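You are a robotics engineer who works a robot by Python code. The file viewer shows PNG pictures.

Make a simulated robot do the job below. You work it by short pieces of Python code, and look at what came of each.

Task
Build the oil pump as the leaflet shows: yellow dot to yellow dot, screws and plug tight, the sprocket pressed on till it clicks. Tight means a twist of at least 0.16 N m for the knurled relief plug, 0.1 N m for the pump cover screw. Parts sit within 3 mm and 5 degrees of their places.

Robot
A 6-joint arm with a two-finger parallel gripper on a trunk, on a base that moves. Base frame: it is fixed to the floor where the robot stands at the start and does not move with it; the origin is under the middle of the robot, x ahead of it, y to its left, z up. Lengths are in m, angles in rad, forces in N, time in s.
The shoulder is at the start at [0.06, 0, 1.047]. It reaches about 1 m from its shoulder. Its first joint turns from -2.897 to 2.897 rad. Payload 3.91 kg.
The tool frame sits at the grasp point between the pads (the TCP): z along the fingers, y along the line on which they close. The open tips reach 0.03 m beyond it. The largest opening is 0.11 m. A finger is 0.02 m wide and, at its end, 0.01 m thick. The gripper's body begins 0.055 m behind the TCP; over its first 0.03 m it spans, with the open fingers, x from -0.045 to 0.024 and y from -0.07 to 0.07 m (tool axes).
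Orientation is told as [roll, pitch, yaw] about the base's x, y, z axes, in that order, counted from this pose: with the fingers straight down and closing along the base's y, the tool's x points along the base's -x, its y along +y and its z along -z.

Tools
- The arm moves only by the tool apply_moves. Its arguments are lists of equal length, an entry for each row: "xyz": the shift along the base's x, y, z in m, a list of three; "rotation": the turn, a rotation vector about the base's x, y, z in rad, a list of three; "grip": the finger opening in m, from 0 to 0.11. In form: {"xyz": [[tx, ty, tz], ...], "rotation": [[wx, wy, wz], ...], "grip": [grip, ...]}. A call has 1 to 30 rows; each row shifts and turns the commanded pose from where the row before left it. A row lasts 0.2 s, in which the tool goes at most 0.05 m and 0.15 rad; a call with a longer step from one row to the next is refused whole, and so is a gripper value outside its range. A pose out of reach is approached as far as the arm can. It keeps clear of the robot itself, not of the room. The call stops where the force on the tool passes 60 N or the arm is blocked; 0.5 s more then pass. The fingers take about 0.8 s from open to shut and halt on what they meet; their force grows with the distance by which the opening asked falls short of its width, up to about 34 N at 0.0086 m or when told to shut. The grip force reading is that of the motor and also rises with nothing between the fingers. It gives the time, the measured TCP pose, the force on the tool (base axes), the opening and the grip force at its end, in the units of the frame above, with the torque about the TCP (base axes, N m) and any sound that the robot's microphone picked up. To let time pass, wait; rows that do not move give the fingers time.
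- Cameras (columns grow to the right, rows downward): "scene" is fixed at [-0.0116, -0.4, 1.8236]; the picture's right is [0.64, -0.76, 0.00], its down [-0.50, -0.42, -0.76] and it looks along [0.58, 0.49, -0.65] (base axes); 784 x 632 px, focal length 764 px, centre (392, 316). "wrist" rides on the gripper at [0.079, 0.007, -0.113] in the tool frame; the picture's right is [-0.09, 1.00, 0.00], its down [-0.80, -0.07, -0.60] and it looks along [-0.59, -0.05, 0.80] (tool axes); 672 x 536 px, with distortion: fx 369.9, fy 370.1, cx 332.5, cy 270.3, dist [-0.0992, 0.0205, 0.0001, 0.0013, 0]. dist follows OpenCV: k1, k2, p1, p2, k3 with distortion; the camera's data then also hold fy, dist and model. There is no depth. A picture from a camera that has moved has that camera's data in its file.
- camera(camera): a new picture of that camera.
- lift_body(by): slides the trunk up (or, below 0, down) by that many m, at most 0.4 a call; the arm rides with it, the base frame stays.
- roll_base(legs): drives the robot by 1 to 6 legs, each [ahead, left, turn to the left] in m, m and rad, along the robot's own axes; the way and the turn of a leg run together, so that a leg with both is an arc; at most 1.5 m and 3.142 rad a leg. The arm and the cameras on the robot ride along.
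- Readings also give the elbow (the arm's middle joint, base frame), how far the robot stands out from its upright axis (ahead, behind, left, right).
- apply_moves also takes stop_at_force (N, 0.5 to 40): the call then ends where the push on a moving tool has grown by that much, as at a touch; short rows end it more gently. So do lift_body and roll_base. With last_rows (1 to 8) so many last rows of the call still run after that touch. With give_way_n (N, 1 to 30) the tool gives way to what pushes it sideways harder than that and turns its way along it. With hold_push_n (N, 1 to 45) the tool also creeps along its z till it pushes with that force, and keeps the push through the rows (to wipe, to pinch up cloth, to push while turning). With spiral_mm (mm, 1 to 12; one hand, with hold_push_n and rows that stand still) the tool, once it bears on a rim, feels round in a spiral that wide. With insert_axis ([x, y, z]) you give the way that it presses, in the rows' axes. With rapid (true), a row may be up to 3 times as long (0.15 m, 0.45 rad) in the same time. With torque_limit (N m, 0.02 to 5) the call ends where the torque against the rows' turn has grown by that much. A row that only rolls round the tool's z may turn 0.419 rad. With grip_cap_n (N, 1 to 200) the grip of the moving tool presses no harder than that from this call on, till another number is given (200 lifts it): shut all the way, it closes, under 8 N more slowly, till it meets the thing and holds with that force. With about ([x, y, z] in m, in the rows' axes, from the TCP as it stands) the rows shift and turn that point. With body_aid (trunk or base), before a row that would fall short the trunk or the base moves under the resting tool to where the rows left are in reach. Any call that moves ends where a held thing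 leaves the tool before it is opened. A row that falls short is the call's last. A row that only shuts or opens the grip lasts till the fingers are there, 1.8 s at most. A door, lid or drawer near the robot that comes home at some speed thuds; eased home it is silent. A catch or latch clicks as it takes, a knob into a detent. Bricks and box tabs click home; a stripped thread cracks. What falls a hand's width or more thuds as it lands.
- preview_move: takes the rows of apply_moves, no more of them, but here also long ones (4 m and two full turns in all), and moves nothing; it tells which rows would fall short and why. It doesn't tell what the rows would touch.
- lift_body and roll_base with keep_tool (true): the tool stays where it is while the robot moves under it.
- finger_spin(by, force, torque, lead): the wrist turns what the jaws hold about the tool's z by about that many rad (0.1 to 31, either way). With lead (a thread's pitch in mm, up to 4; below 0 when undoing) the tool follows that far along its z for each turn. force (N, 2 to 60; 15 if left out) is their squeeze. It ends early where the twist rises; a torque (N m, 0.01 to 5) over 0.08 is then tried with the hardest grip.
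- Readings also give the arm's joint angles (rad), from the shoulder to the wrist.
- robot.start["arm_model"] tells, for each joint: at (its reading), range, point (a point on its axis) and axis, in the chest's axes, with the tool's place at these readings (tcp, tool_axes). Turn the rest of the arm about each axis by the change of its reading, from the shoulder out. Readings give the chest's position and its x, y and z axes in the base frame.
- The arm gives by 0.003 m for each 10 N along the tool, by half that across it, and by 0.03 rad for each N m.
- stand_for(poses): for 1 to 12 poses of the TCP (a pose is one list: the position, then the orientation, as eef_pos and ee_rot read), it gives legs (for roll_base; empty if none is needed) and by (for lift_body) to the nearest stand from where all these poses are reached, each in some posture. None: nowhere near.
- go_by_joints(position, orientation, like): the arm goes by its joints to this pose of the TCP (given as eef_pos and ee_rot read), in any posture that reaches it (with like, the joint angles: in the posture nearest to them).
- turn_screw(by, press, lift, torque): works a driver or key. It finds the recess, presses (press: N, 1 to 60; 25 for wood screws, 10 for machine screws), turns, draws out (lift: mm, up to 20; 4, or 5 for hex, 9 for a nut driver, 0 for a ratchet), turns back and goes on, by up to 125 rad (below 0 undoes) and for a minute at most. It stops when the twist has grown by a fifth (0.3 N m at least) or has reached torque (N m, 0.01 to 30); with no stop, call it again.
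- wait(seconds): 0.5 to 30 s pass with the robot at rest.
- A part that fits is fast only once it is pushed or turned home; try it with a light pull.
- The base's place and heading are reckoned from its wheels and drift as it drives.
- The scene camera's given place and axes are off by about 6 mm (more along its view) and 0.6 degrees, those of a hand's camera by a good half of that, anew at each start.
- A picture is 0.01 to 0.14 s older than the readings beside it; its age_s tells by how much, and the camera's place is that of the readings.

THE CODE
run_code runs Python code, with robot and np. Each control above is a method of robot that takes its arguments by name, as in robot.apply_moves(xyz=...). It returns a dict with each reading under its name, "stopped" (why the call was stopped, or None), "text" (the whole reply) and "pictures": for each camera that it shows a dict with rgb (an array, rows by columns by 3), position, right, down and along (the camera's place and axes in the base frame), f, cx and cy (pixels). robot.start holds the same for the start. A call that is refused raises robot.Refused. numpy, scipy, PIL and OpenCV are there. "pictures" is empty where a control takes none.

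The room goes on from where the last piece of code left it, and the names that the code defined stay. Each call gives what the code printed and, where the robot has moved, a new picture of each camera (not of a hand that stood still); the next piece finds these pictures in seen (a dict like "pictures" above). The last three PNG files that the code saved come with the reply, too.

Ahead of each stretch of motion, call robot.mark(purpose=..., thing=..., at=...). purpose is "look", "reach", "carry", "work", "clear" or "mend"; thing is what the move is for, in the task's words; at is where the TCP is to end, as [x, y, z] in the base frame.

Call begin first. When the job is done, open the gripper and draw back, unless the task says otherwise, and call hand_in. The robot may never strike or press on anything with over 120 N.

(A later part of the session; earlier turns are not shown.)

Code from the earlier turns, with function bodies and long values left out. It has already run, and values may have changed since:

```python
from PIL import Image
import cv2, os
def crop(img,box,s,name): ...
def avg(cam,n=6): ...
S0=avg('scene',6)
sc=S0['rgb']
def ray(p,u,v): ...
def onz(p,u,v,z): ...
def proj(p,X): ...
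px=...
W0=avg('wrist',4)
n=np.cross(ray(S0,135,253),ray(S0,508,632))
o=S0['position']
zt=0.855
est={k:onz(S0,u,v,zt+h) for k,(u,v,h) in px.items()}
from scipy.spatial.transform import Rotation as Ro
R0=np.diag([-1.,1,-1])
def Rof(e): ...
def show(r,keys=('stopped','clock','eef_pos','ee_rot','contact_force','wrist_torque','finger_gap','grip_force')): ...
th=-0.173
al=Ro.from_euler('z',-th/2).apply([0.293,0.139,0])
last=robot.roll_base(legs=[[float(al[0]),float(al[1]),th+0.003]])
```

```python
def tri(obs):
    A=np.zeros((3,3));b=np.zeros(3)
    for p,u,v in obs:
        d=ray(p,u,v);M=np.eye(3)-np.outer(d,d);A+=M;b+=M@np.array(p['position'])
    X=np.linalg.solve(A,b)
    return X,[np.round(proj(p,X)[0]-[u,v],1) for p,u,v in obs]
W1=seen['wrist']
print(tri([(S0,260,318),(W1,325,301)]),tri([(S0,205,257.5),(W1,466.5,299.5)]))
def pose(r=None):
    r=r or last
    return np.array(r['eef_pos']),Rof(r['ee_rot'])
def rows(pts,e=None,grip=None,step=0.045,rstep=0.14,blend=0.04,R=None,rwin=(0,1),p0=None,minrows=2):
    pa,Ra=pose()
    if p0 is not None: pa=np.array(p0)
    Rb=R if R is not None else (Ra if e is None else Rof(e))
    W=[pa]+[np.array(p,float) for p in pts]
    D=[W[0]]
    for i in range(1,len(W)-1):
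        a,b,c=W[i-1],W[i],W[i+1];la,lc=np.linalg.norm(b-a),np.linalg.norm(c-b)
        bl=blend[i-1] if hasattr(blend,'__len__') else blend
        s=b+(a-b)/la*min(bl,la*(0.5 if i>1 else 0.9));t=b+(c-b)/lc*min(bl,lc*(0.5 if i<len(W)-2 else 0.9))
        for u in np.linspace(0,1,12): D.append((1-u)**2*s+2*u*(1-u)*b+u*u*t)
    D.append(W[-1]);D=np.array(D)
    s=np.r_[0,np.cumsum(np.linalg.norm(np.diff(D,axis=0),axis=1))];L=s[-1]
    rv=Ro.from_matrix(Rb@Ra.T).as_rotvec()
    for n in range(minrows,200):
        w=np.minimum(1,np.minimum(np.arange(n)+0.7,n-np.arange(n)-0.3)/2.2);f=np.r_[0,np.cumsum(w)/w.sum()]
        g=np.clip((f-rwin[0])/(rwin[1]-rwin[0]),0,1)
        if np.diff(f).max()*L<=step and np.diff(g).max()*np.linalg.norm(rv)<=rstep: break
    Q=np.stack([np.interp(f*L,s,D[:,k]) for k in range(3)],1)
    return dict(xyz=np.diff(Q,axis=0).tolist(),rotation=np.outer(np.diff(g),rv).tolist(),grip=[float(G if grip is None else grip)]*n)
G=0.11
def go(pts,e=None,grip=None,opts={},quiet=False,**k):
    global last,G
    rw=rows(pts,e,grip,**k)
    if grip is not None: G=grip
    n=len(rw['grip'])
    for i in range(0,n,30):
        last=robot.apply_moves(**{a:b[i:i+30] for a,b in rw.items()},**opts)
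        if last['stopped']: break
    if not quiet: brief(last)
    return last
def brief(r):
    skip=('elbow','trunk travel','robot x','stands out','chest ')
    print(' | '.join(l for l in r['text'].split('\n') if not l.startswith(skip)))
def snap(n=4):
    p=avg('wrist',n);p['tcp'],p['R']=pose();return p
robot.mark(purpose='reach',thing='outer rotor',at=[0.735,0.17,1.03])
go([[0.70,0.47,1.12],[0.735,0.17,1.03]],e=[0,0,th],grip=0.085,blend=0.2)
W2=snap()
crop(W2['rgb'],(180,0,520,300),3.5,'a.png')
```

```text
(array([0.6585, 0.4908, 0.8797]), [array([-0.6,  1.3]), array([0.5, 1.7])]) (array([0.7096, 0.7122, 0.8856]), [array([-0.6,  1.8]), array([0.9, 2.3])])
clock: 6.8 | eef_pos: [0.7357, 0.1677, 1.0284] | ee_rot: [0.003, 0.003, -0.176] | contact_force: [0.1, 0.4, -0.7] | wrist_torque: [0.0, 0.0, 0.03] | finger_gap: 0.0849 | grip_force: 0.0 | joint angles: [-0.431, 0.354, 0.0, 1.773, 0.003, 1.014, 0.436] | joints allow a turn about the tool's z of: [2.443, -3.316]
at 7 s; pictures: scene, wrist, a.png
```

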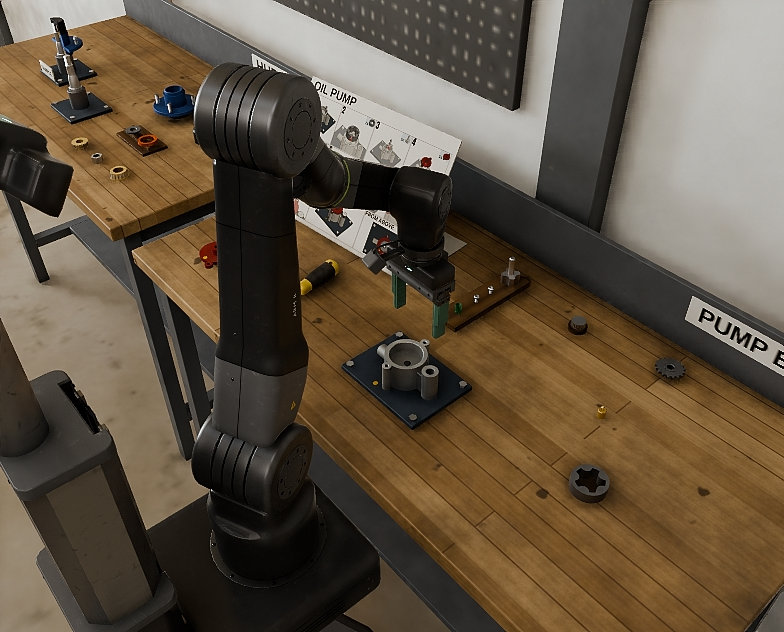

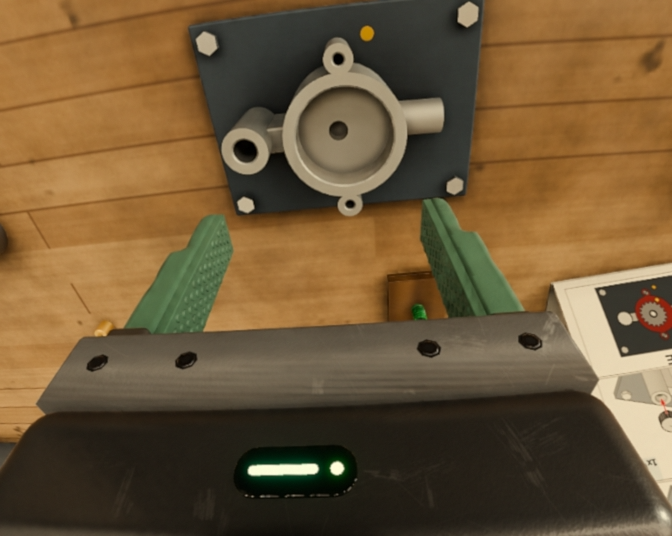

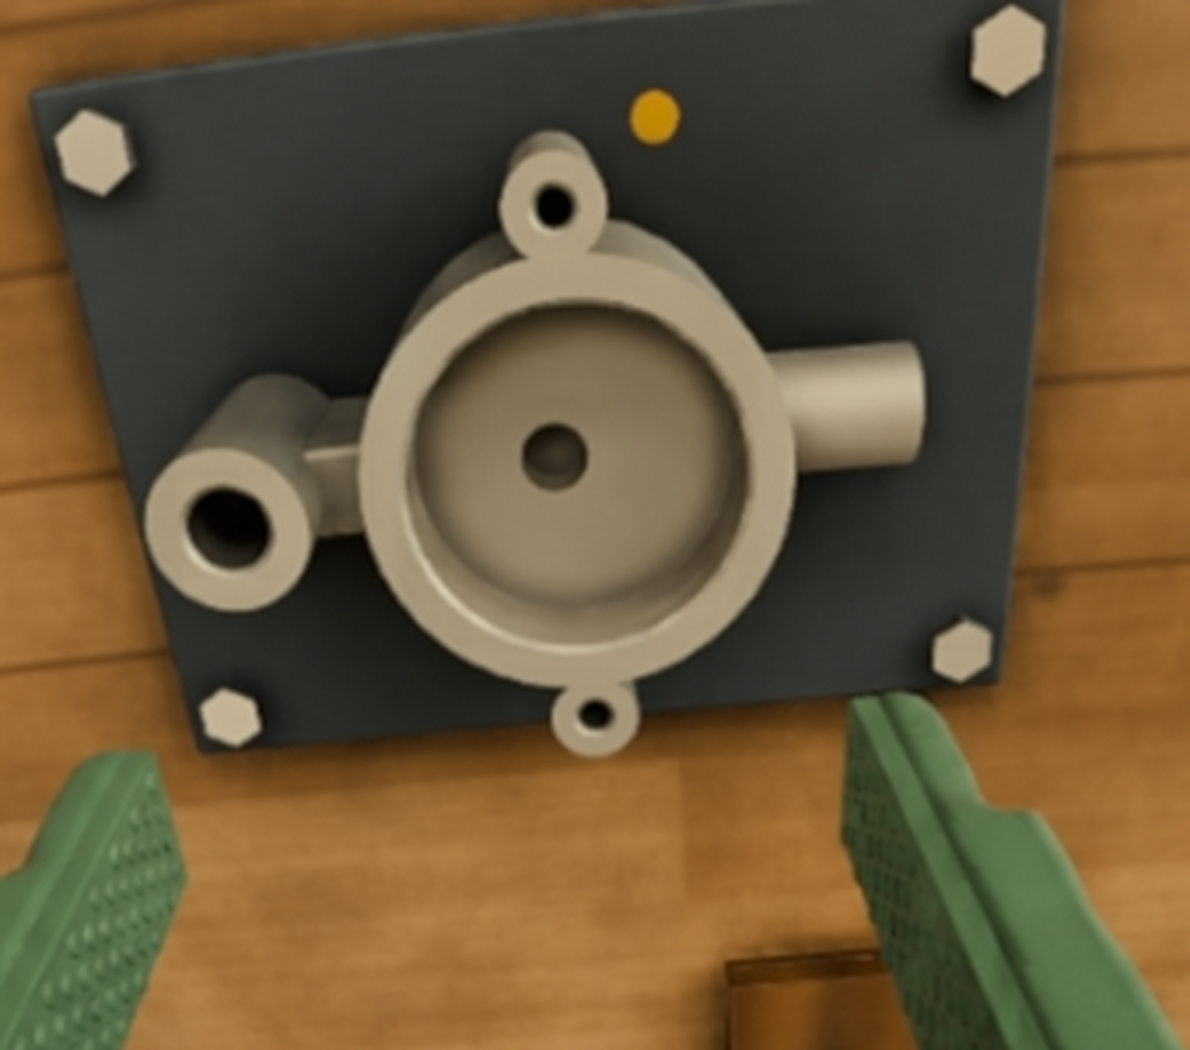

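```python
def cS(x,y): return (S0,330+x/5,235+y/5)
def cW(x,y): return (W2,180+x/3.5,y/3.5)
prs=dict(bFL=((101,641),(1009,49)),bFR=((414,909),(93,153)),bBL=((347,495),(961,651)),bBR=((665,744),(231,717)),dot=((227,740),(654,117)),hF=((284,654),(553,205)),hB=((474,537),(595,716)),tower=((501,681),(229,529)),pocket=((381,593),(577,478)),shaft=((386,641),(555,457)),cFR=((412,960),(33,96)),cBR=((711,760),(200,753)),cBL=((350,479),(999,684)))
for k,(a,b) in prs.items(): print(k,*tri([cS(*a),cW(*b)]))
S2=avg('scene',4)
crop(S2['rgb'],(360,230,470,350),9,'a.png')
p,R=pose()
for s in (-1,1):
    print([proj(S2,p+R@np.array([x,s*(0.0425+y),0.03]))[0]*9-np.array([360,230])*9 for x in (-.01,.01) for y in (0,.01)])
crop(W2['rgb'][::-1,::-1].copy(),(0,40,140,290),5,'b.png')
crop(W2['rgb'],(120,180,540,350),3,'c.png')
for s in (-1,1):
    print([proj(W2,p+R@np.array([x,s*(0.0425+y),0.03]))[0]*3-np.array([120,180])*3 for x in (-.01,.01) for y in (0,.01)])
print(R.T@(W2['position']-p),R.T@W2['right'],R.T@W2['down'],R.T@W2['along'])
```

```text
bFL [0.6768 0.2699 0.8882] [array([2.4, 0.6]), array([ 6. , -5.7])]
bFR [0.6519 0.1117 0.8865] [array([ 1.3, -0.3]), array([ 1.1, -3.6])]
bBL [0.7783 0.2455 0.9033] [array([ 1. , -0.4]), array([ 1.2, -2.5])]
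bBR [0.7618 0.0932 0.8886] [array([ 0.1, -0.1]), array([ 0. , -0.3])]
dot [0.6727 0.2088 0.8839] [array([ 2.1, -0. ]), array([ 3.5, -5.4])]
hF [0.6774 0.1881 0.935 ] [array([ 1.6, -0.2]), array([ 2.6, -4.9])]
hB [0.757  0.1736 0.9401] [array([ 0.3, -0.2]), array([ 0.2, -0.8])]
tower [0.7098 0.1248 0.9383] [array([ 0.5, -0.2]), array([ 0.3, -1.4])]
pocket [0.7165 0.1808 0.9389] [array([ 0.6, -0.2]), array([ 0.7, -1.8])]
shaft [0.7173 0.1777 0.9182] [array([ 1.1, -0.4]), array([ 1.2, -3.1])]
cFR [0.6401 0.1027 0.8784] [array([ 1.4, -0.3]), array([ 1.1, -3.6])]
cBR [0.7711 0.0803 0.8819] [array([ 0.1, -0. ]), array([-0. , -0.1])]
cBL [0.7902 0.2538 0.8982] [array([ 1. , -0.4]), array([ 1.1, -2.5])]
[array([746.6454, 946.6946]), array([784.8274, 975.8324]), array([663.6328, 994.9586]), array([ 701.7245, 1024.5611])]
[array([436.0902, 709.7006]), array([401.1223, 683.0156]), array([353.9191, 754.2685]), array([319.0579, 727.1765])]
[array([368.5975, 206.0715]), array([306.825 , 210.8172]), array([338.0303,  91.5231]), array([272.2658,  97.3958])]
[array([918.9353, 166.1682]), array([984.5603, 161.693 ]), array([927.1076,  45.361 ]), array([997.4   ,  40.6192])]
[ 0.08    0.0077 -0.1142] [-0.0863  0.9963  0.0021] [-0.8017 -0.0681 -0.5938] [-0.5915 -0.053   0.8046]
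at 7 s; pictures: a.png, b.png, c.png
```

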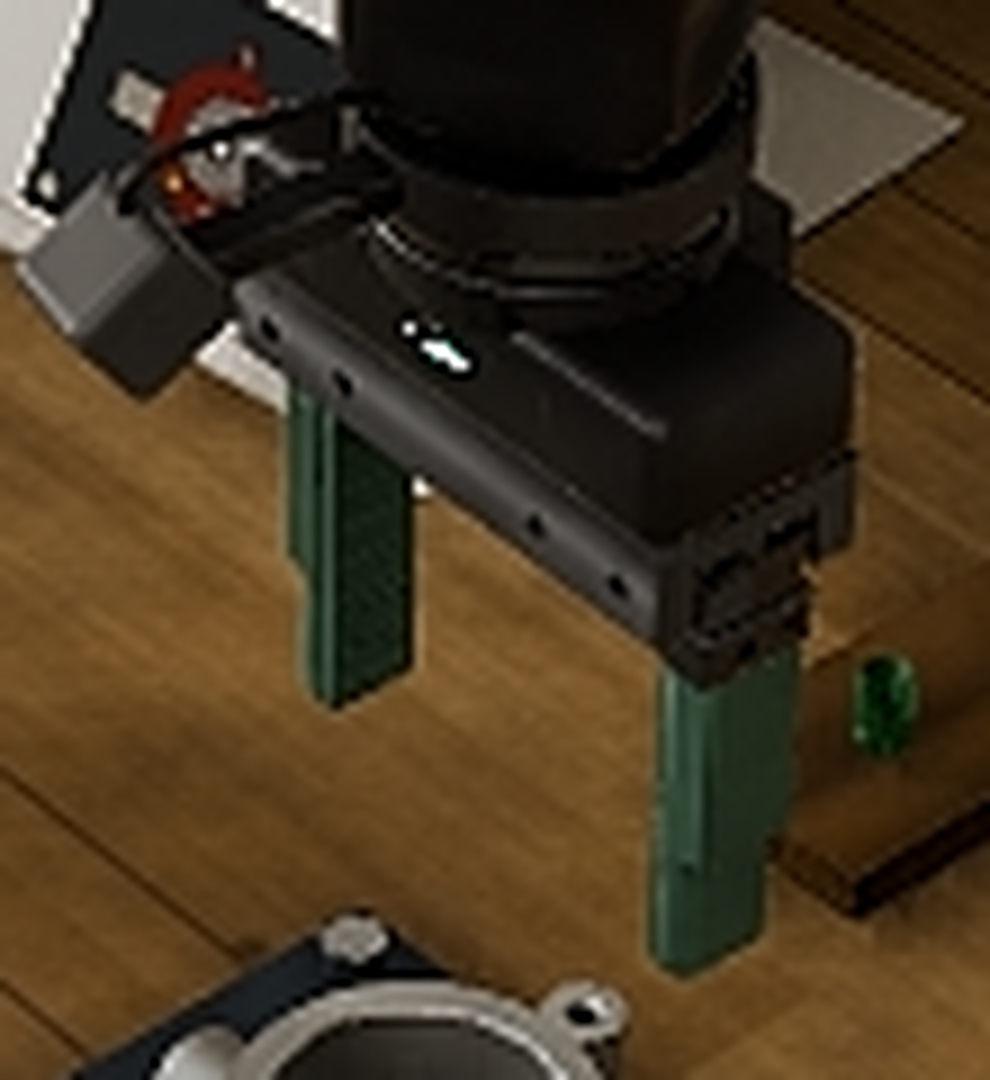

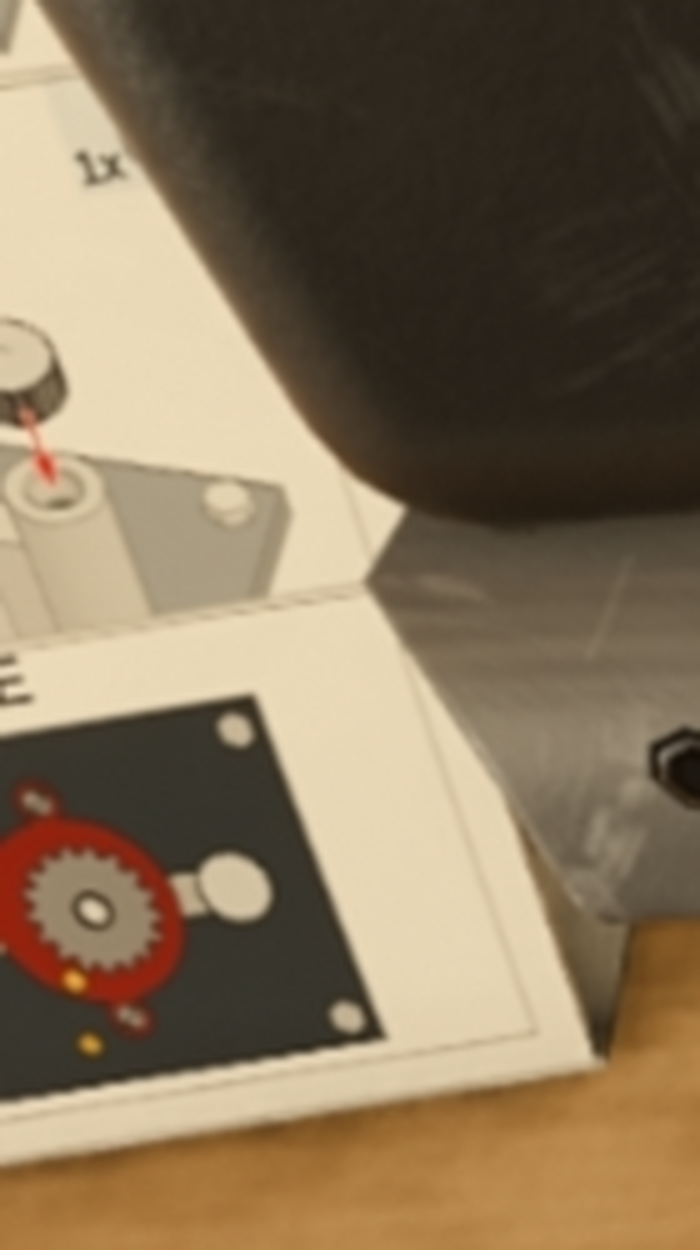

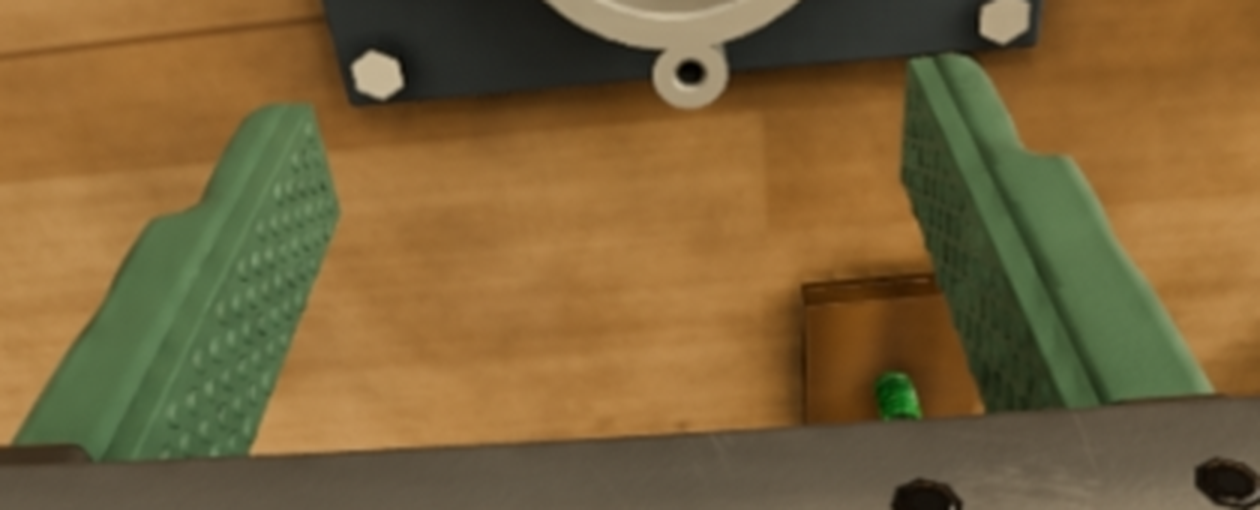

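```python
zt=0.872
est={k:onz(S0,u,v,zt+h) for k,(u,v,h) in px.items()}
print(est['outer'])
robot.mark(purpose='reach',thing='outer rotor',at=[0.716,-0.172,0.965])
go([[0.722,-0.15,1.015],[0.716,-0.172,0.965]],e=[0,0,th],grip=0.07,blend=0.08)
W3=snap()
crop(W3['rgb'],(180,40,480,320),4,'a.png')
p,R=pose();print(R.T@(W3['position']-p),R.T@W3['right'],R.T@W3['down'],R.T@W3['along'])
```

```text
[ 0.7152 -0.173   0.897 ]
clock: 9.8 | eef_pos: [0.7161, -0.1712, 0.9667] | ee_rot: [0.003, 0.0, -0.166] | contact_force: [0.3, 0.0, 0.4] | wrist_torque: [-0.03, -0.01, 0.04] | finger_gap: 0.0701 | grip_force: 0.0 | joint angles: [0.387, 0.618, 0.0, 1.587, 0.003, 0.937, -0.391] | joints allow a turn about the tool's z of: [3.316, -2.618]
[ 0.0813  0.0065 -0.1139] [-0.0867  0.9963 -0.0004] [-0.8004 -0.0698 -0.5952] [-0.593  -0.0512  0.8036]
at 10 s; pictures: scene, wrist, a.png
```

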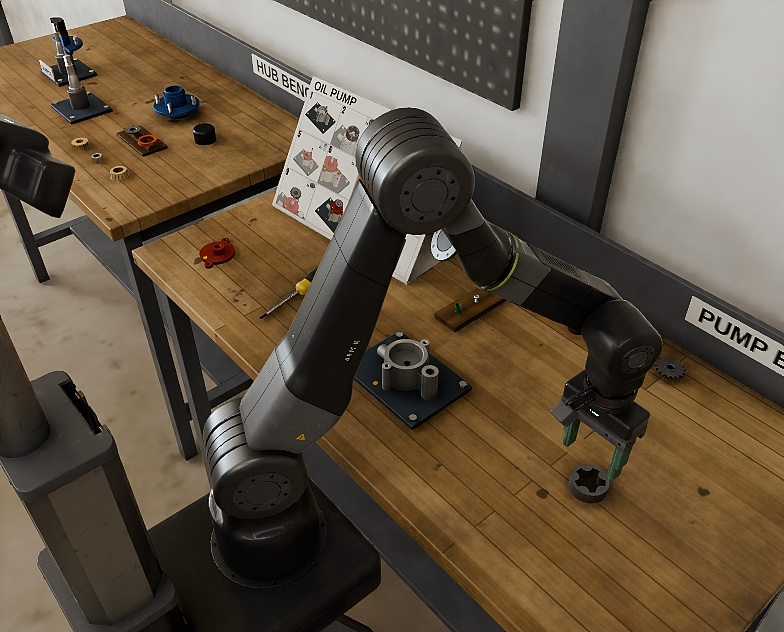

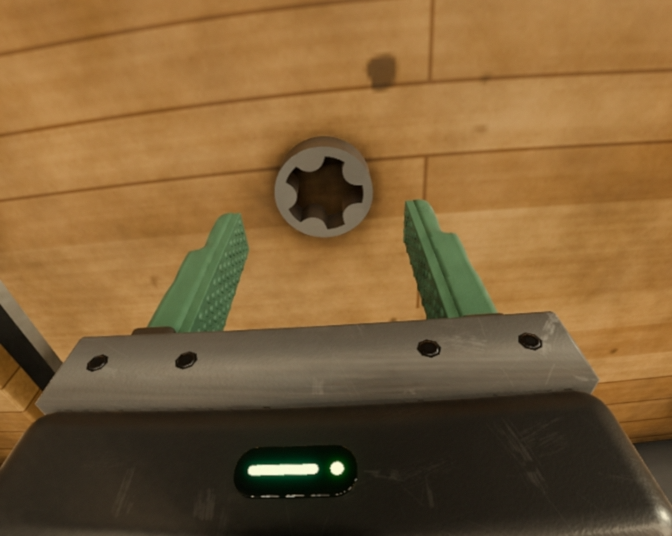

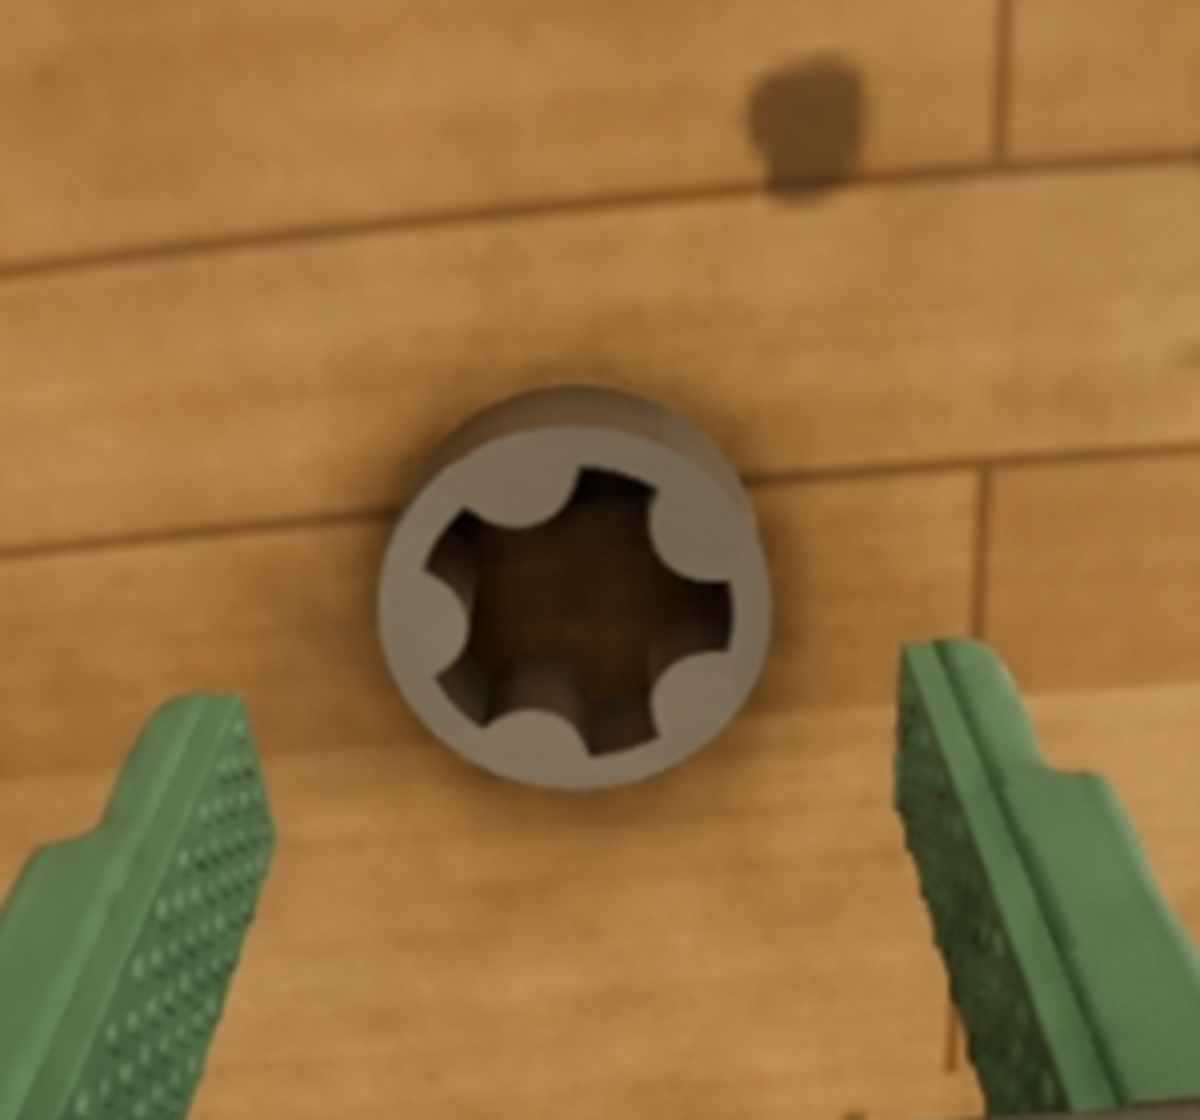

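```python
S3=avg('scene',4)
def ortho(p,c,z,half,res,img=None):
    # picture: up = +x, left = +y
    hx,hy=(half,half) if np.isscalar(half) else half
    nx,ny=int(round(2*hx/res)),int(round(2*hy/res))
    X=c[0]+hx-(np.arange(nx)+.5)*res;Y=c[1]+hy-(np.arange(ny)+.5)*res
    XX,YY=np.meshgrid(X,Y,indexing='ij');Q=np.stack([XX.ravel(),YY.ravel(),np.full(XX.size,z)],1)
    uv=proj(p,Q)-0.5
    d=Q-p['position'];ca=(d@p['along'])/np.linalg.norm(d,axis=1);uv[ca<0.55]=-100
    uv=uv.reshape(nx,ny,2).astype(np.float32)
    return cv2.remap(p['rgb'] if img is None else img,uv[...,0],uv[...,1],cv2.INTER_CUBIC)
for n,p in zip('abc',(S0,W2,W3)):
    Image.fromarray(ortho(p,(0.8,0.05),0.87,(0.25,0.5),0.0007)).save(n+'.png')
```

```text
at 10 s; pictures: a.png, b.png, c.png
```

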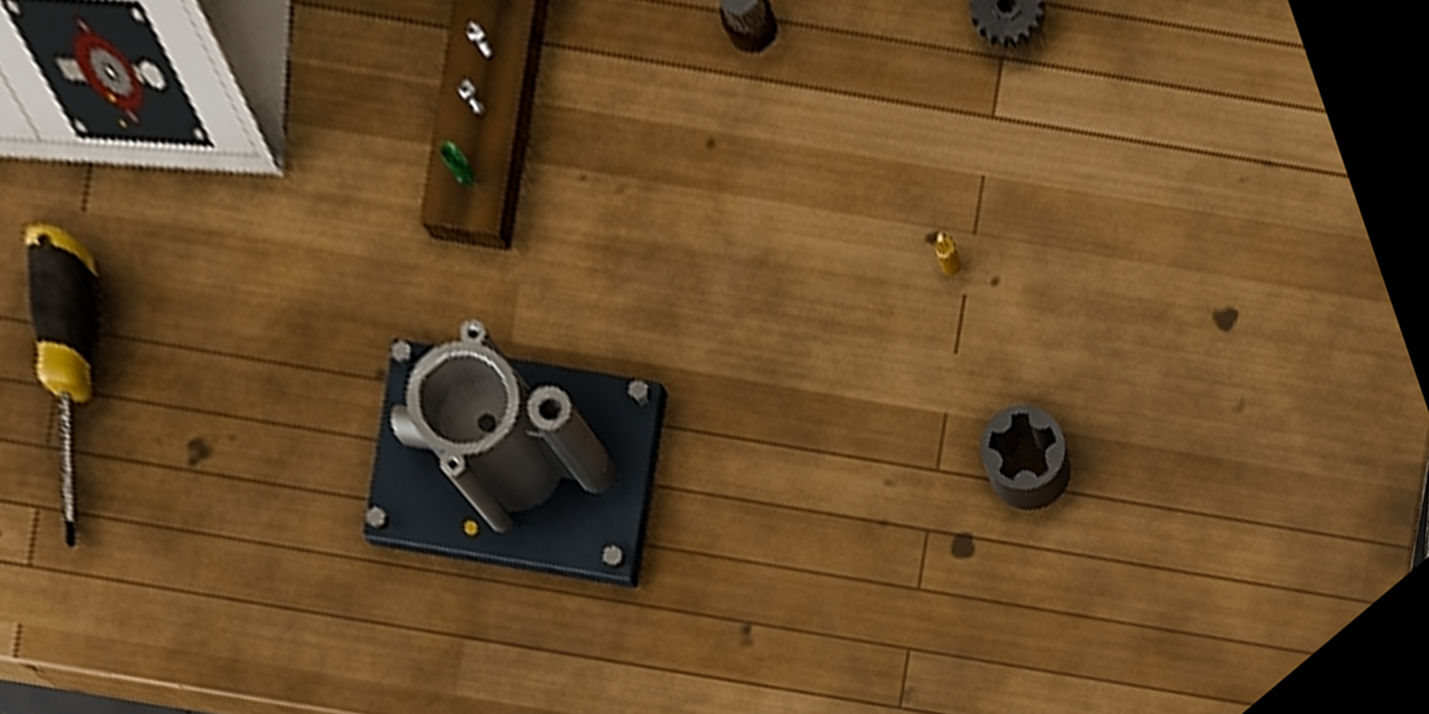

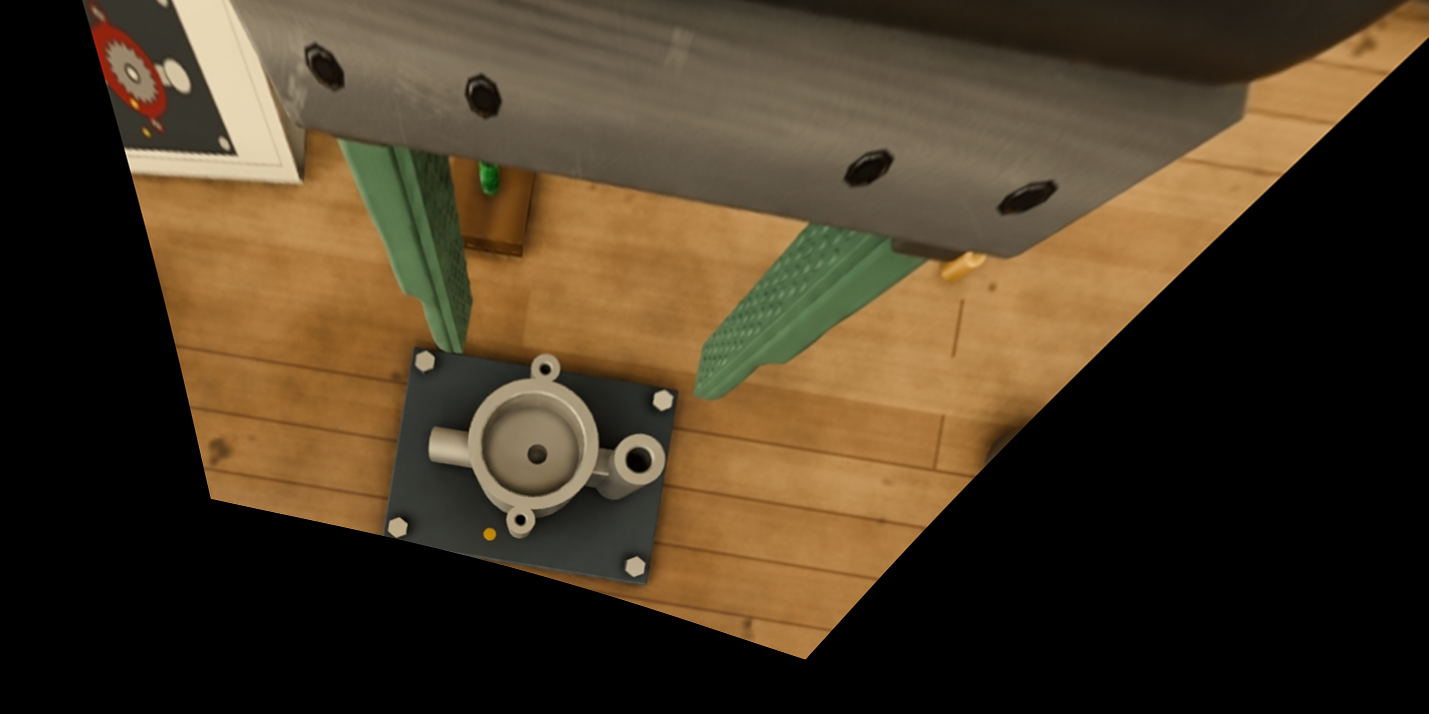

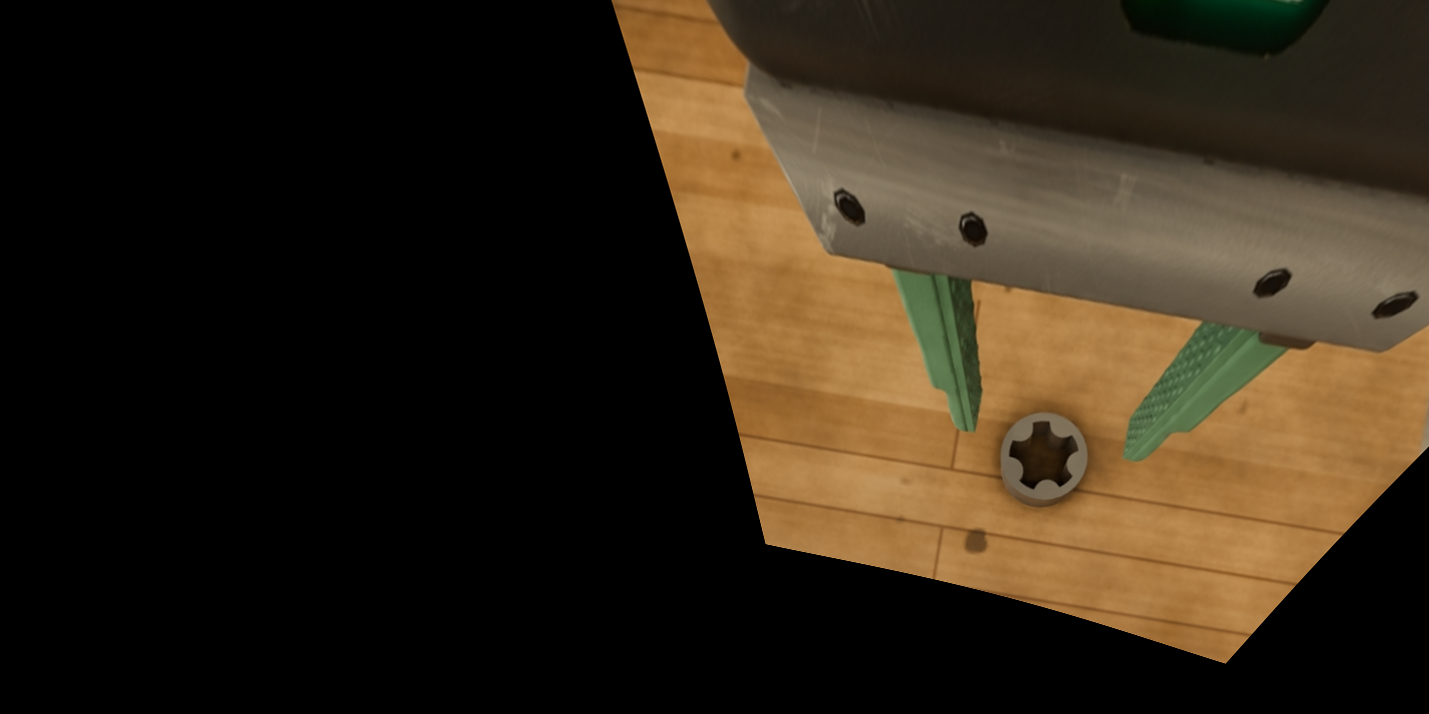

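```python
from scipy.optimize import least_squares
from scipy import ndimage as ndi
def camR(p):
    M=np.stack([p['right'],p['down'],p['along']],1);u,s,v=np.linalg.svd(M);return u@v
def adj(p,d):
    q=dict(p);R=camR(p);q['position']=np.array(p['position'])+R@d[:3];R=R@Ro.from_rotvec(d[3:6]).as_matrix()
    q['right'],q['down'],q['along']=R.T;return q
W0['tcp'],W0['R']=pose(robot.start);W1['tcp'],W1['R']=np.array([0.3566,0.5807,1.212]),Rof([-0.003,-0.002,-0.168])
ALL=[W0,W1,W2,W3]
def mount():
    t=np.array([w['R'].T@(w['position']-w['tcp']) for w in ALL]);r=Ro.from_matrix([w['R'].T@camR(w) for w in ALL])
    return t.mean(0),r.mean().as_matrix(),t.std(0),(r*r.mean().inv()).as_rotvec().std(0)
tm,Rm,*sd=mount();print(tm,sd)
TC={k:W2[k] for k in('f','fy','cx','cy','dist')};TC.update(position=tm,right=Rm[:,0],down=Rm[:,1],along=Rm[:,2])
def o2p(p,x,y): return tuple(proj(p,[1.05-y*.0007,0.55-x*.0007,0.87])[0])
V=dict(S=S0,W2=W2,W3=W3)
man=[dict(S=(198,451),W2=(218,450)),dict(S=(381,374),W2=(397,377)),dict(S=(746,633),W2=(748,626)),dict(S=(939,470),W2=(936,470),W3=(953,469)),dict(S=(995,281),W2=(992,287)),dict(S=(711,144),W3=(736,155)),dict(S=(963,545),W3=(976,541)),dict(S=(927,533),W3=(942,527)),dict(S=(1240,406),W3=(1243,408)),dict(S=(956,353),W2=(954,356)),dict(S=(885,523),W2=(881,521),W3=(901,519))]
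M0=[]  # plane matches: (va,uva,vb,uvb,W 2x2 in 1/m)
import itertools
for m in man:
    for a,b in itertools.combinations(m,2): M0.append((a,o2p(V[a],*m[a]),b,o2p(V[b],*m[b]),np.eye(2)/0.0012))
PT={k:[('S',)+cS(*a)[1:],('W2',)+cW(*b)[1:]] for k,(a,b) in prs.items() if k[0]!='c'}
SAME=[('bFL','bFR','bBL','bBR'),('hF','hB')]
FING=[(0.085,-1,1,120+311/3,180+104/3),(0.085,-1,-1,120+341/3,180+212/3),(0.085,1,1,120+908/3,180+59/3),(0.085,1,-1,120+901/3,180+177/3),
      (0.07,-1,1,180+242/4,40+693/4),(0.07,-1,-1,180+276/4,40+838/4),(0.07,1,1,180+901/4,40+645/4),(0.07,1,-1,180+894/4,40+800/4)]
FS=[('W2',[.01,.0425,.03],360+335/9,230+712/9),('W2',[-.01,.0425,.03],360+413/9,230+668/9),('W2',[.01,-.0425,.03],360+648/9,230+958/9)]
def nrm(p,uv):
    uv=np.array(uv,float).reshape(-1,2)
    if 'dist' in p:
        K=np.array([[p['f'],0,p['cx']],[0,p['fy'],p['cy']],[0,0,1]])
        xy=cv2.undistortPointsIter(uv[:,None],K,np.array(p['dist']),None,None,(3,50,1e-9))[:,0]
    else: xy=(uv-[p['cx'],p['cy']])/p['f']
    return np.c_[xy,np.ones(len(xy))]
def step(o,R,d): return o+R@d[:3],R@Ro.from_rotvec(d[3:6]).as_matrix()
CAL={}
def BA(M,sv=(0.0004,0.001),zprior=None,verbose=True):
    names=[k for k in V if k!='S'];pn=list(PT)
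    base={k:(np.array(V[k]['position']),camR(V[k])) for k in V}
    grp={}
    for a,ua,b,ub,Wt in M: grp.setdefault((a,b),[]).append((ua,ub,Wt))
    grp={k:(nrm(V[k[0]],[g[0] for g in v]),nrm(V[k[1]],[g[1] for g in v]),np.array([g[2] for g in v])) for k,v in grp.items()}
    PO={k:[(v,nrm(V[v],(u,w))[0,:2]) for v,u,w in PT[k]] for k in pn}
    FN=nrm(TC,[f[3:] for f in FING])[:,:2];FA=np.array([f[:3] for f in FING]);FSn=nrm(S0,[f[2:] for f in FS])[:,:2]
    x0=np.r_[CAL.get('he',np.zeros(6)),CAL.get('S',np.zeros(6)),CAL.get('zt',0.87),0,0,0,np.zeros(6*len(names)),np.concatenate([tri([(V[v],u,w) for v,u,w in PT[k]])[0] for k in pn])]
    def cams(x):
        C={'S':step(*base['S'],x[6:12])}
        for i,k in enumerate(names): C[k]=step(*step(*base[k],x[16+6*i:22+6*i]),x[:6])
        return C
    def res(x,parts=False):
        C=cams(x);r={}
        r['prior']=np.r_[x[:3]/.003,x[3:6]/.006,x[6:9]/.015,x[9:12]/.015,x[13:16]/[.0005,.0005,.0007]]
        if zprior: r['z']=np.array([(x[12]-zprior[0])/zprior[1]])
        r['view']=(x[16:16+6*len(names)].reshape(-1,6)/np.repeat(sv,3)).ravel()
        for (a,b),(na,nb,Wt) in grp.items():
            def hit(c,n):
                d=n@c[1].T;return c[0][:2]+d[:,:2]*((x[12]-c[0][2])/d[:,2:])
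            r[a+b]=np.einsum('nij,nj->ni',Wt,hit(C[a],na)-hit(C[b],nb)).ravel()
        X=dict(zip(pn,x[16+6*len(names):].reshape(-1,3)));l=[]
        for k in pn:
            for v,n in PO[k]:
                c=(X[k]-C[v][0])@C[v][1];l.append((c[:2]/c[2]-n)*V[v]['f']/0.4)
        r['pts']=np.concatenate(l)
        r['same']=np.array([(X[k][2]-X[g[0]][2])/.0002 for g in SAME for k in g[1:]])
        o,R=step(tm,Rm,x[:6]);Q=np.stack([FA[:,2]*(.01+x[13]),FA[:,1]*(FA[:,0]/2+x[14]),np.full(len(FA),.03+x[15])],1);c=(Q-o)@R
        r['fing']=((c[:,:2]/c[:,2:]-FN)*370/0.5).ravel();l=[]
        for (v,q,_,_),n in zip(FS,FSn):
            Rt=base[v][1]@Rm.T;pt=base[v][0]-Rt@tm;c=(pt+Rt@(np.array(q)+[0,0,x[15]])-C['S'][0])@C['S'][1];l.append((c[:2]/c[2]-n)*764/0.7)
        r['fs']=np.concatenate(l)
        return r if parts else np.concatenate(list(r.values()))
    s=least_squares(res,x0,loss='soft_l1',f_scale=1.5,x_scale=1e-3,max_nfev=40);x=s.x
    sg=np.sqrt(np.diag(np.linalg.inv(s.jac.T@s.jac)))
    CAL.update(he=x[:6],S=x[6:12],zt=x[12],fg=x[13:16],view=dict(zip(names,x[16:16+6*len(names)].reshape(-1,6))),X=dict(zip(pn,x[16+6*len(names):].reshape(-1,3))))
    if verbose:
        print('he',x[:6],sg[:6]);print('S',x[6:12]);print('zt',x[12],sg[12],'fg',x[13:16])
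        print({k:round(float(np.sqrt(np.mean(v**2))),2) for k,v in res(x,True).items()})
        for k,v in CAL['view'].items(): print(k,v)
        print(CAL['X'])
def C(k):
    if isinstance(k,str):
        if k=='S': return adj(S0,CAL['S'])
        return adj(adj(V[k],CAL['view'].get(k,np.zeros(6))),CAL['he'])
    return adj(k,CAL['he'] if 'dist' in k else CAL['S'])
BA(M0)
```

```text
[ 0.08    0.0078 -0.114 ] [array([0.0008, 0.0008, 0.0003]), array([0.001 , 0.0008, 0.0009])]
he [ 0.0026 -0.0009  0.0003  0.0037  0.0044 -0.007 ] [0.0004 0.0007 0.0012 0.0034 0.0025 0.0016]
S [ 0.0049 -0.002  -0.0005 -0.0078 -0.001  -0.0027]
zt 0.8589000141056921 0.0014529686263870477 fg [-0.0004  0.0006 -0.    ]
{'prior': 0.61, 'view': 0.09, 'SW2': 0.52, 'SW3': 0.42, 'W2W3': 0.48, 'pts': 0.42, 'same': 0.09, 'fing': 0.53, 'fs': 0.53}
W2 [ 0.      0.0001  0.     -0.      0.0001  0.0001]
W3 [ 0.      0.     -0.0001  0.      0.     -0.0001]
{'bFL': array([0.6786, 0.2732, 0.8742]), 'bFR': array([0.6532, 0.1095, 0.8743]), 'bBL': array([0.7929, 0.255 , 0.8743]), 'bBR': array([0.7674, 0.0918, 0.8742]), 'dot': array([0.675 , 0.21  , 0.8692]), 'hF': array([0.6799, 0.1891, 0.921 ]), 'hB': array([0.7658, 0.1757, 0.921 ]), 'tower': array([0.7138, 0.1236, 0.9247]), 'pocket': array([0.7215, 0.1828, 0.9222]), 'shaft': array([0.7226, 0.179 , 0.9013])}
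at 10 s; pictures: none, as the robot has not moved
```

```python
def woodmask(p):
    h=cv2.cvtColor(cv2.GaussianBlur(p['rgb'],(0,0),0.7),cv2.COLOR_RGB2HSV).astype(int)
    m=(h[...,0]>=11)&(h[...,0]<=20)&(h[...,1]>100)&(h[...,2]>45)
    m=ndi.binary_closing(m,iterations=1)
    if 'dist' in p:
        g=np.zeros(m.shape,np.uint8);cv2.fillPoly(g,[np.array([[60,328],[580,305],[615,380],[672,500],[672,536],[0,536],[0,460],[33,390]])],1);m&=g==0
    return ndi.binary_erosion(m,iterations=3)
def hp(p,c,z,half,res,s1):
    o=ortho(p,c,z,half,res).astype(np.float32);m=ortho(p,c,z,half,res,img=woodmask(p).astype(np.uint8)*255)>200
    g=np.log(o.mean(2)+5)*m;mf=m.astype(np.float32)
    B=lambda s:cv2.GaussianBlur(g,(0,0),s)/(cv2.GaussianBlur(mf,(0,0),s)+1e-4)
    return (B(s1/res)-B(0.005/res))*m,m
def match(a,b,srch=5,ps=20,cmin=0.75):
    A,B=C(a),C(b);c=(0.85,0.25);half=(0.3,0.65);res=0.0008;z=CAL['zt']
    sS='S' in(a,b)
    ga,ma=hp(A,c,z,half,res,0.0011 if a=='S' else (0.0013 if sS else .001));gb,mb=hp(B,c,z,half,res,0.0013 if sS else .001)
    ok=ndi.minimum_filter(ma&mb,2*ps+3);out=[]
    for i in range(ps+srch,ga.shape[0]-ps-srch-1,ps+8):
        for j in range(ps+srch,ga.shape[1]-ps-srch-1,ps+8):
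            if not ok[i,j]: continue
            X=np.array([c[0]+half[0]-(i+.5)*res,c[1]+half[1]-(j+.5)*res,z])
            if 0.86<X[0]<1.14 and abs(X[1]-0.22+0.17*(X[0]-0.93))<0.06: continue
            if (X[0]-0.46)*0.985-(X[1]+0.2)*0.172<0.03: continue
            T=ga[i-ps:i+ps+1,j-ps:j+ps+1];r=cv2.matchTemplate(gb[i-ps-srch:i+ps+srch+1,j-ps-srch:j+ps+srch+1],T,cv2.TM_CCOEFF_NORMED)
            k,l=np.unravel_index(r.argmax(),r.shape)
            if r.max()<cmin or min(k,l)==0 or max(k,l)==2*srch: continue
            g=np.array([r[k+1,l]-r[k-1,l],r[k,l+1]-r[k,l-1]])/2
            hxy=(r[k+1,l+1]+r[k-1,l-1]-r[k+1,l-1]-r[k-1,l+1])/4
            H=-np.array([[r[k+1,l]+r[k-1,l]-2*r[k,l],hxy],[hxy,r[k,l+1]+r[k,l-1]-2*r[k,l]]],float)
            w,v=np.linalg.eigh(H)
            if w[0]<0.004: continue
            d=np.linalg.solve(H,g)
            if abs(d).max()>1.2: continue
            Y=X-np.r_[(d+[k-srch,l-srch])*res,0]
            sig=np.sqrt((res**2)*(1.02-r.max())/w*0.05+0.00015**2)
            out.append((a,tuple(proj(A,X)[0]),b,tuple(proj(B,Y)[0]),(v/sig).T))
    print(a,b,len(out));return out
M=match('S','W2')+match('S','W3')+match('W2','W3')
BA(M+M0)
def circ(p,c,z,r,w=0.0015,sign=0,arc=(0,360),ch=None,it=3,fixr=False):
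    # fit a circle to an edge in plane z; arc in degrees about base z; sign: +1 brighter outward
    im=p['rgb'].astype(float);c=np.array(c[:2],float)
    an=np.radians(np.concatenate([np.arange(a,b,3.) for a,b in (arc if hasattr(arc[0],'__len__') else [arc])]))
    for _ in range(it):
        rr=r+np.linspace(-w,w,61);U=np.stack([np.cos(an),np.sin(an)],1)
        Q=c+rr[None,:,None]*U[:,None];uv=proj(p,np.c_[Q.reshape(-1,2),np.full(Q.size//2,z)])-0.5
        I=np.stack([ndi.map_coordinates(im[...,k],uv[:,::-1].T,order=3).reshape(len(an),-1) for k in range(3)],2)
        g=ndi.gaussian_filter1d(I,0.00015/(rr[1]-rr[0]),axis=1,order=1,mode='nearest')
        g=np.linalg.norm(g,axis=2) if sign==0 else sign*(g@(np.ones(3) if ch is None else np.array(ch)))
        k=g.argmax(1);ok=(k>1)&(k<59)&(g.max(1)>0.25*np.median(g.max(1)));E=(c+rr[k][:,None]*U)[ok]
        f=lambda x:np.linalg.norm(E-x[:2],axis=1)-(r if fixr else x[2])
        s=least_squares(f,np.r_[c,r],loss='cauchy',f_scale=0.00015,x_scale=1e-3,gtol=1e-14);c=s.x[:2];r=r if fixr else s.x[2];w=max(w*0.7,0.0006)
    return np.r_[c,z],round(float(r),5),round(float(np.median(abs(s.fun))),5)
def view(p,c,z,half=0.04,name='a.png',marks=(),N=900,gain=1.0,gam=1.0):
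    res=2*half/N;o=ortho(p,c,z,half,res);o=np.clip(255*(o/255.*gain)**gam,0,255).astype(np.uint8)
    for m in marks:
        q=(int((c[1]+half-m[0][1])/res*16-8),int((c[0]+half-m[0][0])/res*16-8))
        cv2.circle(o,q,int(m[1]/res*16),(0,255,255),1,cv2.LINE_AA,4);cv2.circle(o,q,24,(0,255,255),-1,cv2.LINE_AA,4)
    if name: Image.fromarray(o).save(name)
    return o
zt=CAL['zt']
c=onz(C('W3'),180+575/4,40+612/4,zt+.02);ro=circ(C('W3'),c,zt+.02,0.026,0.002,sign=-1,ch=[-.5,0,1]);print(ro)
view(C('W3'),ro[0],zt+.02,0.04,'a.png',[ro])
rb=circ(C('W3'),c,zt,0.026,0.003,sign=-1,ch=[-.5,0,1],arc=(130,230));print(rb)
zp=CAL['X']['hF'][2]
po=circ(C('W2'),CAL['X']['pocket'],zp,0.0355,0.002,sign=-1);print(po)
pi_=circ(C('W2'),po[0],zp,0.028,0.0015,sign=-1);print(pi_)
view(C('W2'),po[0],zp,0.08,'b.png',[po,pi_])
view(C('S'),ro[0],zt+.02,0.04,'c.png',[ro])
```

```text
S W2 107
S W3 79
W2 W3 25
he [ 0.0025 -0.001  -0.      0.0031  0.0049 -0.0062] [0.0002 0.0005 0.0011 0.0009 0.0011 0.0012]
S [ 0.0077 -0.0011 -0.0007 -0.0069 -0.0031 -0.0016]
zt 0.858940538984395 0.001215834455838723 fg [-0.0004  0.0006 -0.    ]
{'prior': 0.61, 'view': 0.26, 'SW2': 0.55, 'SW3': 0.48, 'W2W3': 0.31, 'pts': 0.5, 'same': 0.09, 'fing': 0.55, 'fs': 0.57}
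W2 [ 0.     -0.     -0.0001 -0.0002  0.0005  0.0005]
W3 [ 0.0001  0.     -0.      0.0003 -0.0003 -0.0002]
{'bFL': array([0.6786, 0.2735, 0.8743]), 'bFR': array([0.6532, 0.1097, 0.8743]), 'bBL': array([0.7931, 0.2553, 0.8743]), 'bBR': array([0.7674, 0.0919, 0.8742]), 'dot': array([0.675 , 0.2103, 0.8694]), 'hF': array([0.6798, 0.1892, 0.9211]), 'hB': array([0.7658, 0.1758, 0.9211]), 'tower': array([0.7137, 0.1237, 0.9246]), 'pocket': array([0.7214, 0.183 , 0.9223]), 'shaft': array([0.7226, 0.1792, 0.9013])}
(array([ 0.7257, -0.1759,  0.8789]), 0.02889, 7e-05)
(array([ 0.7203, -0.1741,  0.8589]), 0.0238, 0.00021)
(array([0.7233, 0.1825, 0.9211]), 0.03708, 6e-05)
(array([0.7238, 0.1829, 0.9211]), 0.02671, 0.00024)
at 10 s; pictures: a.png, b.png, c.png
```

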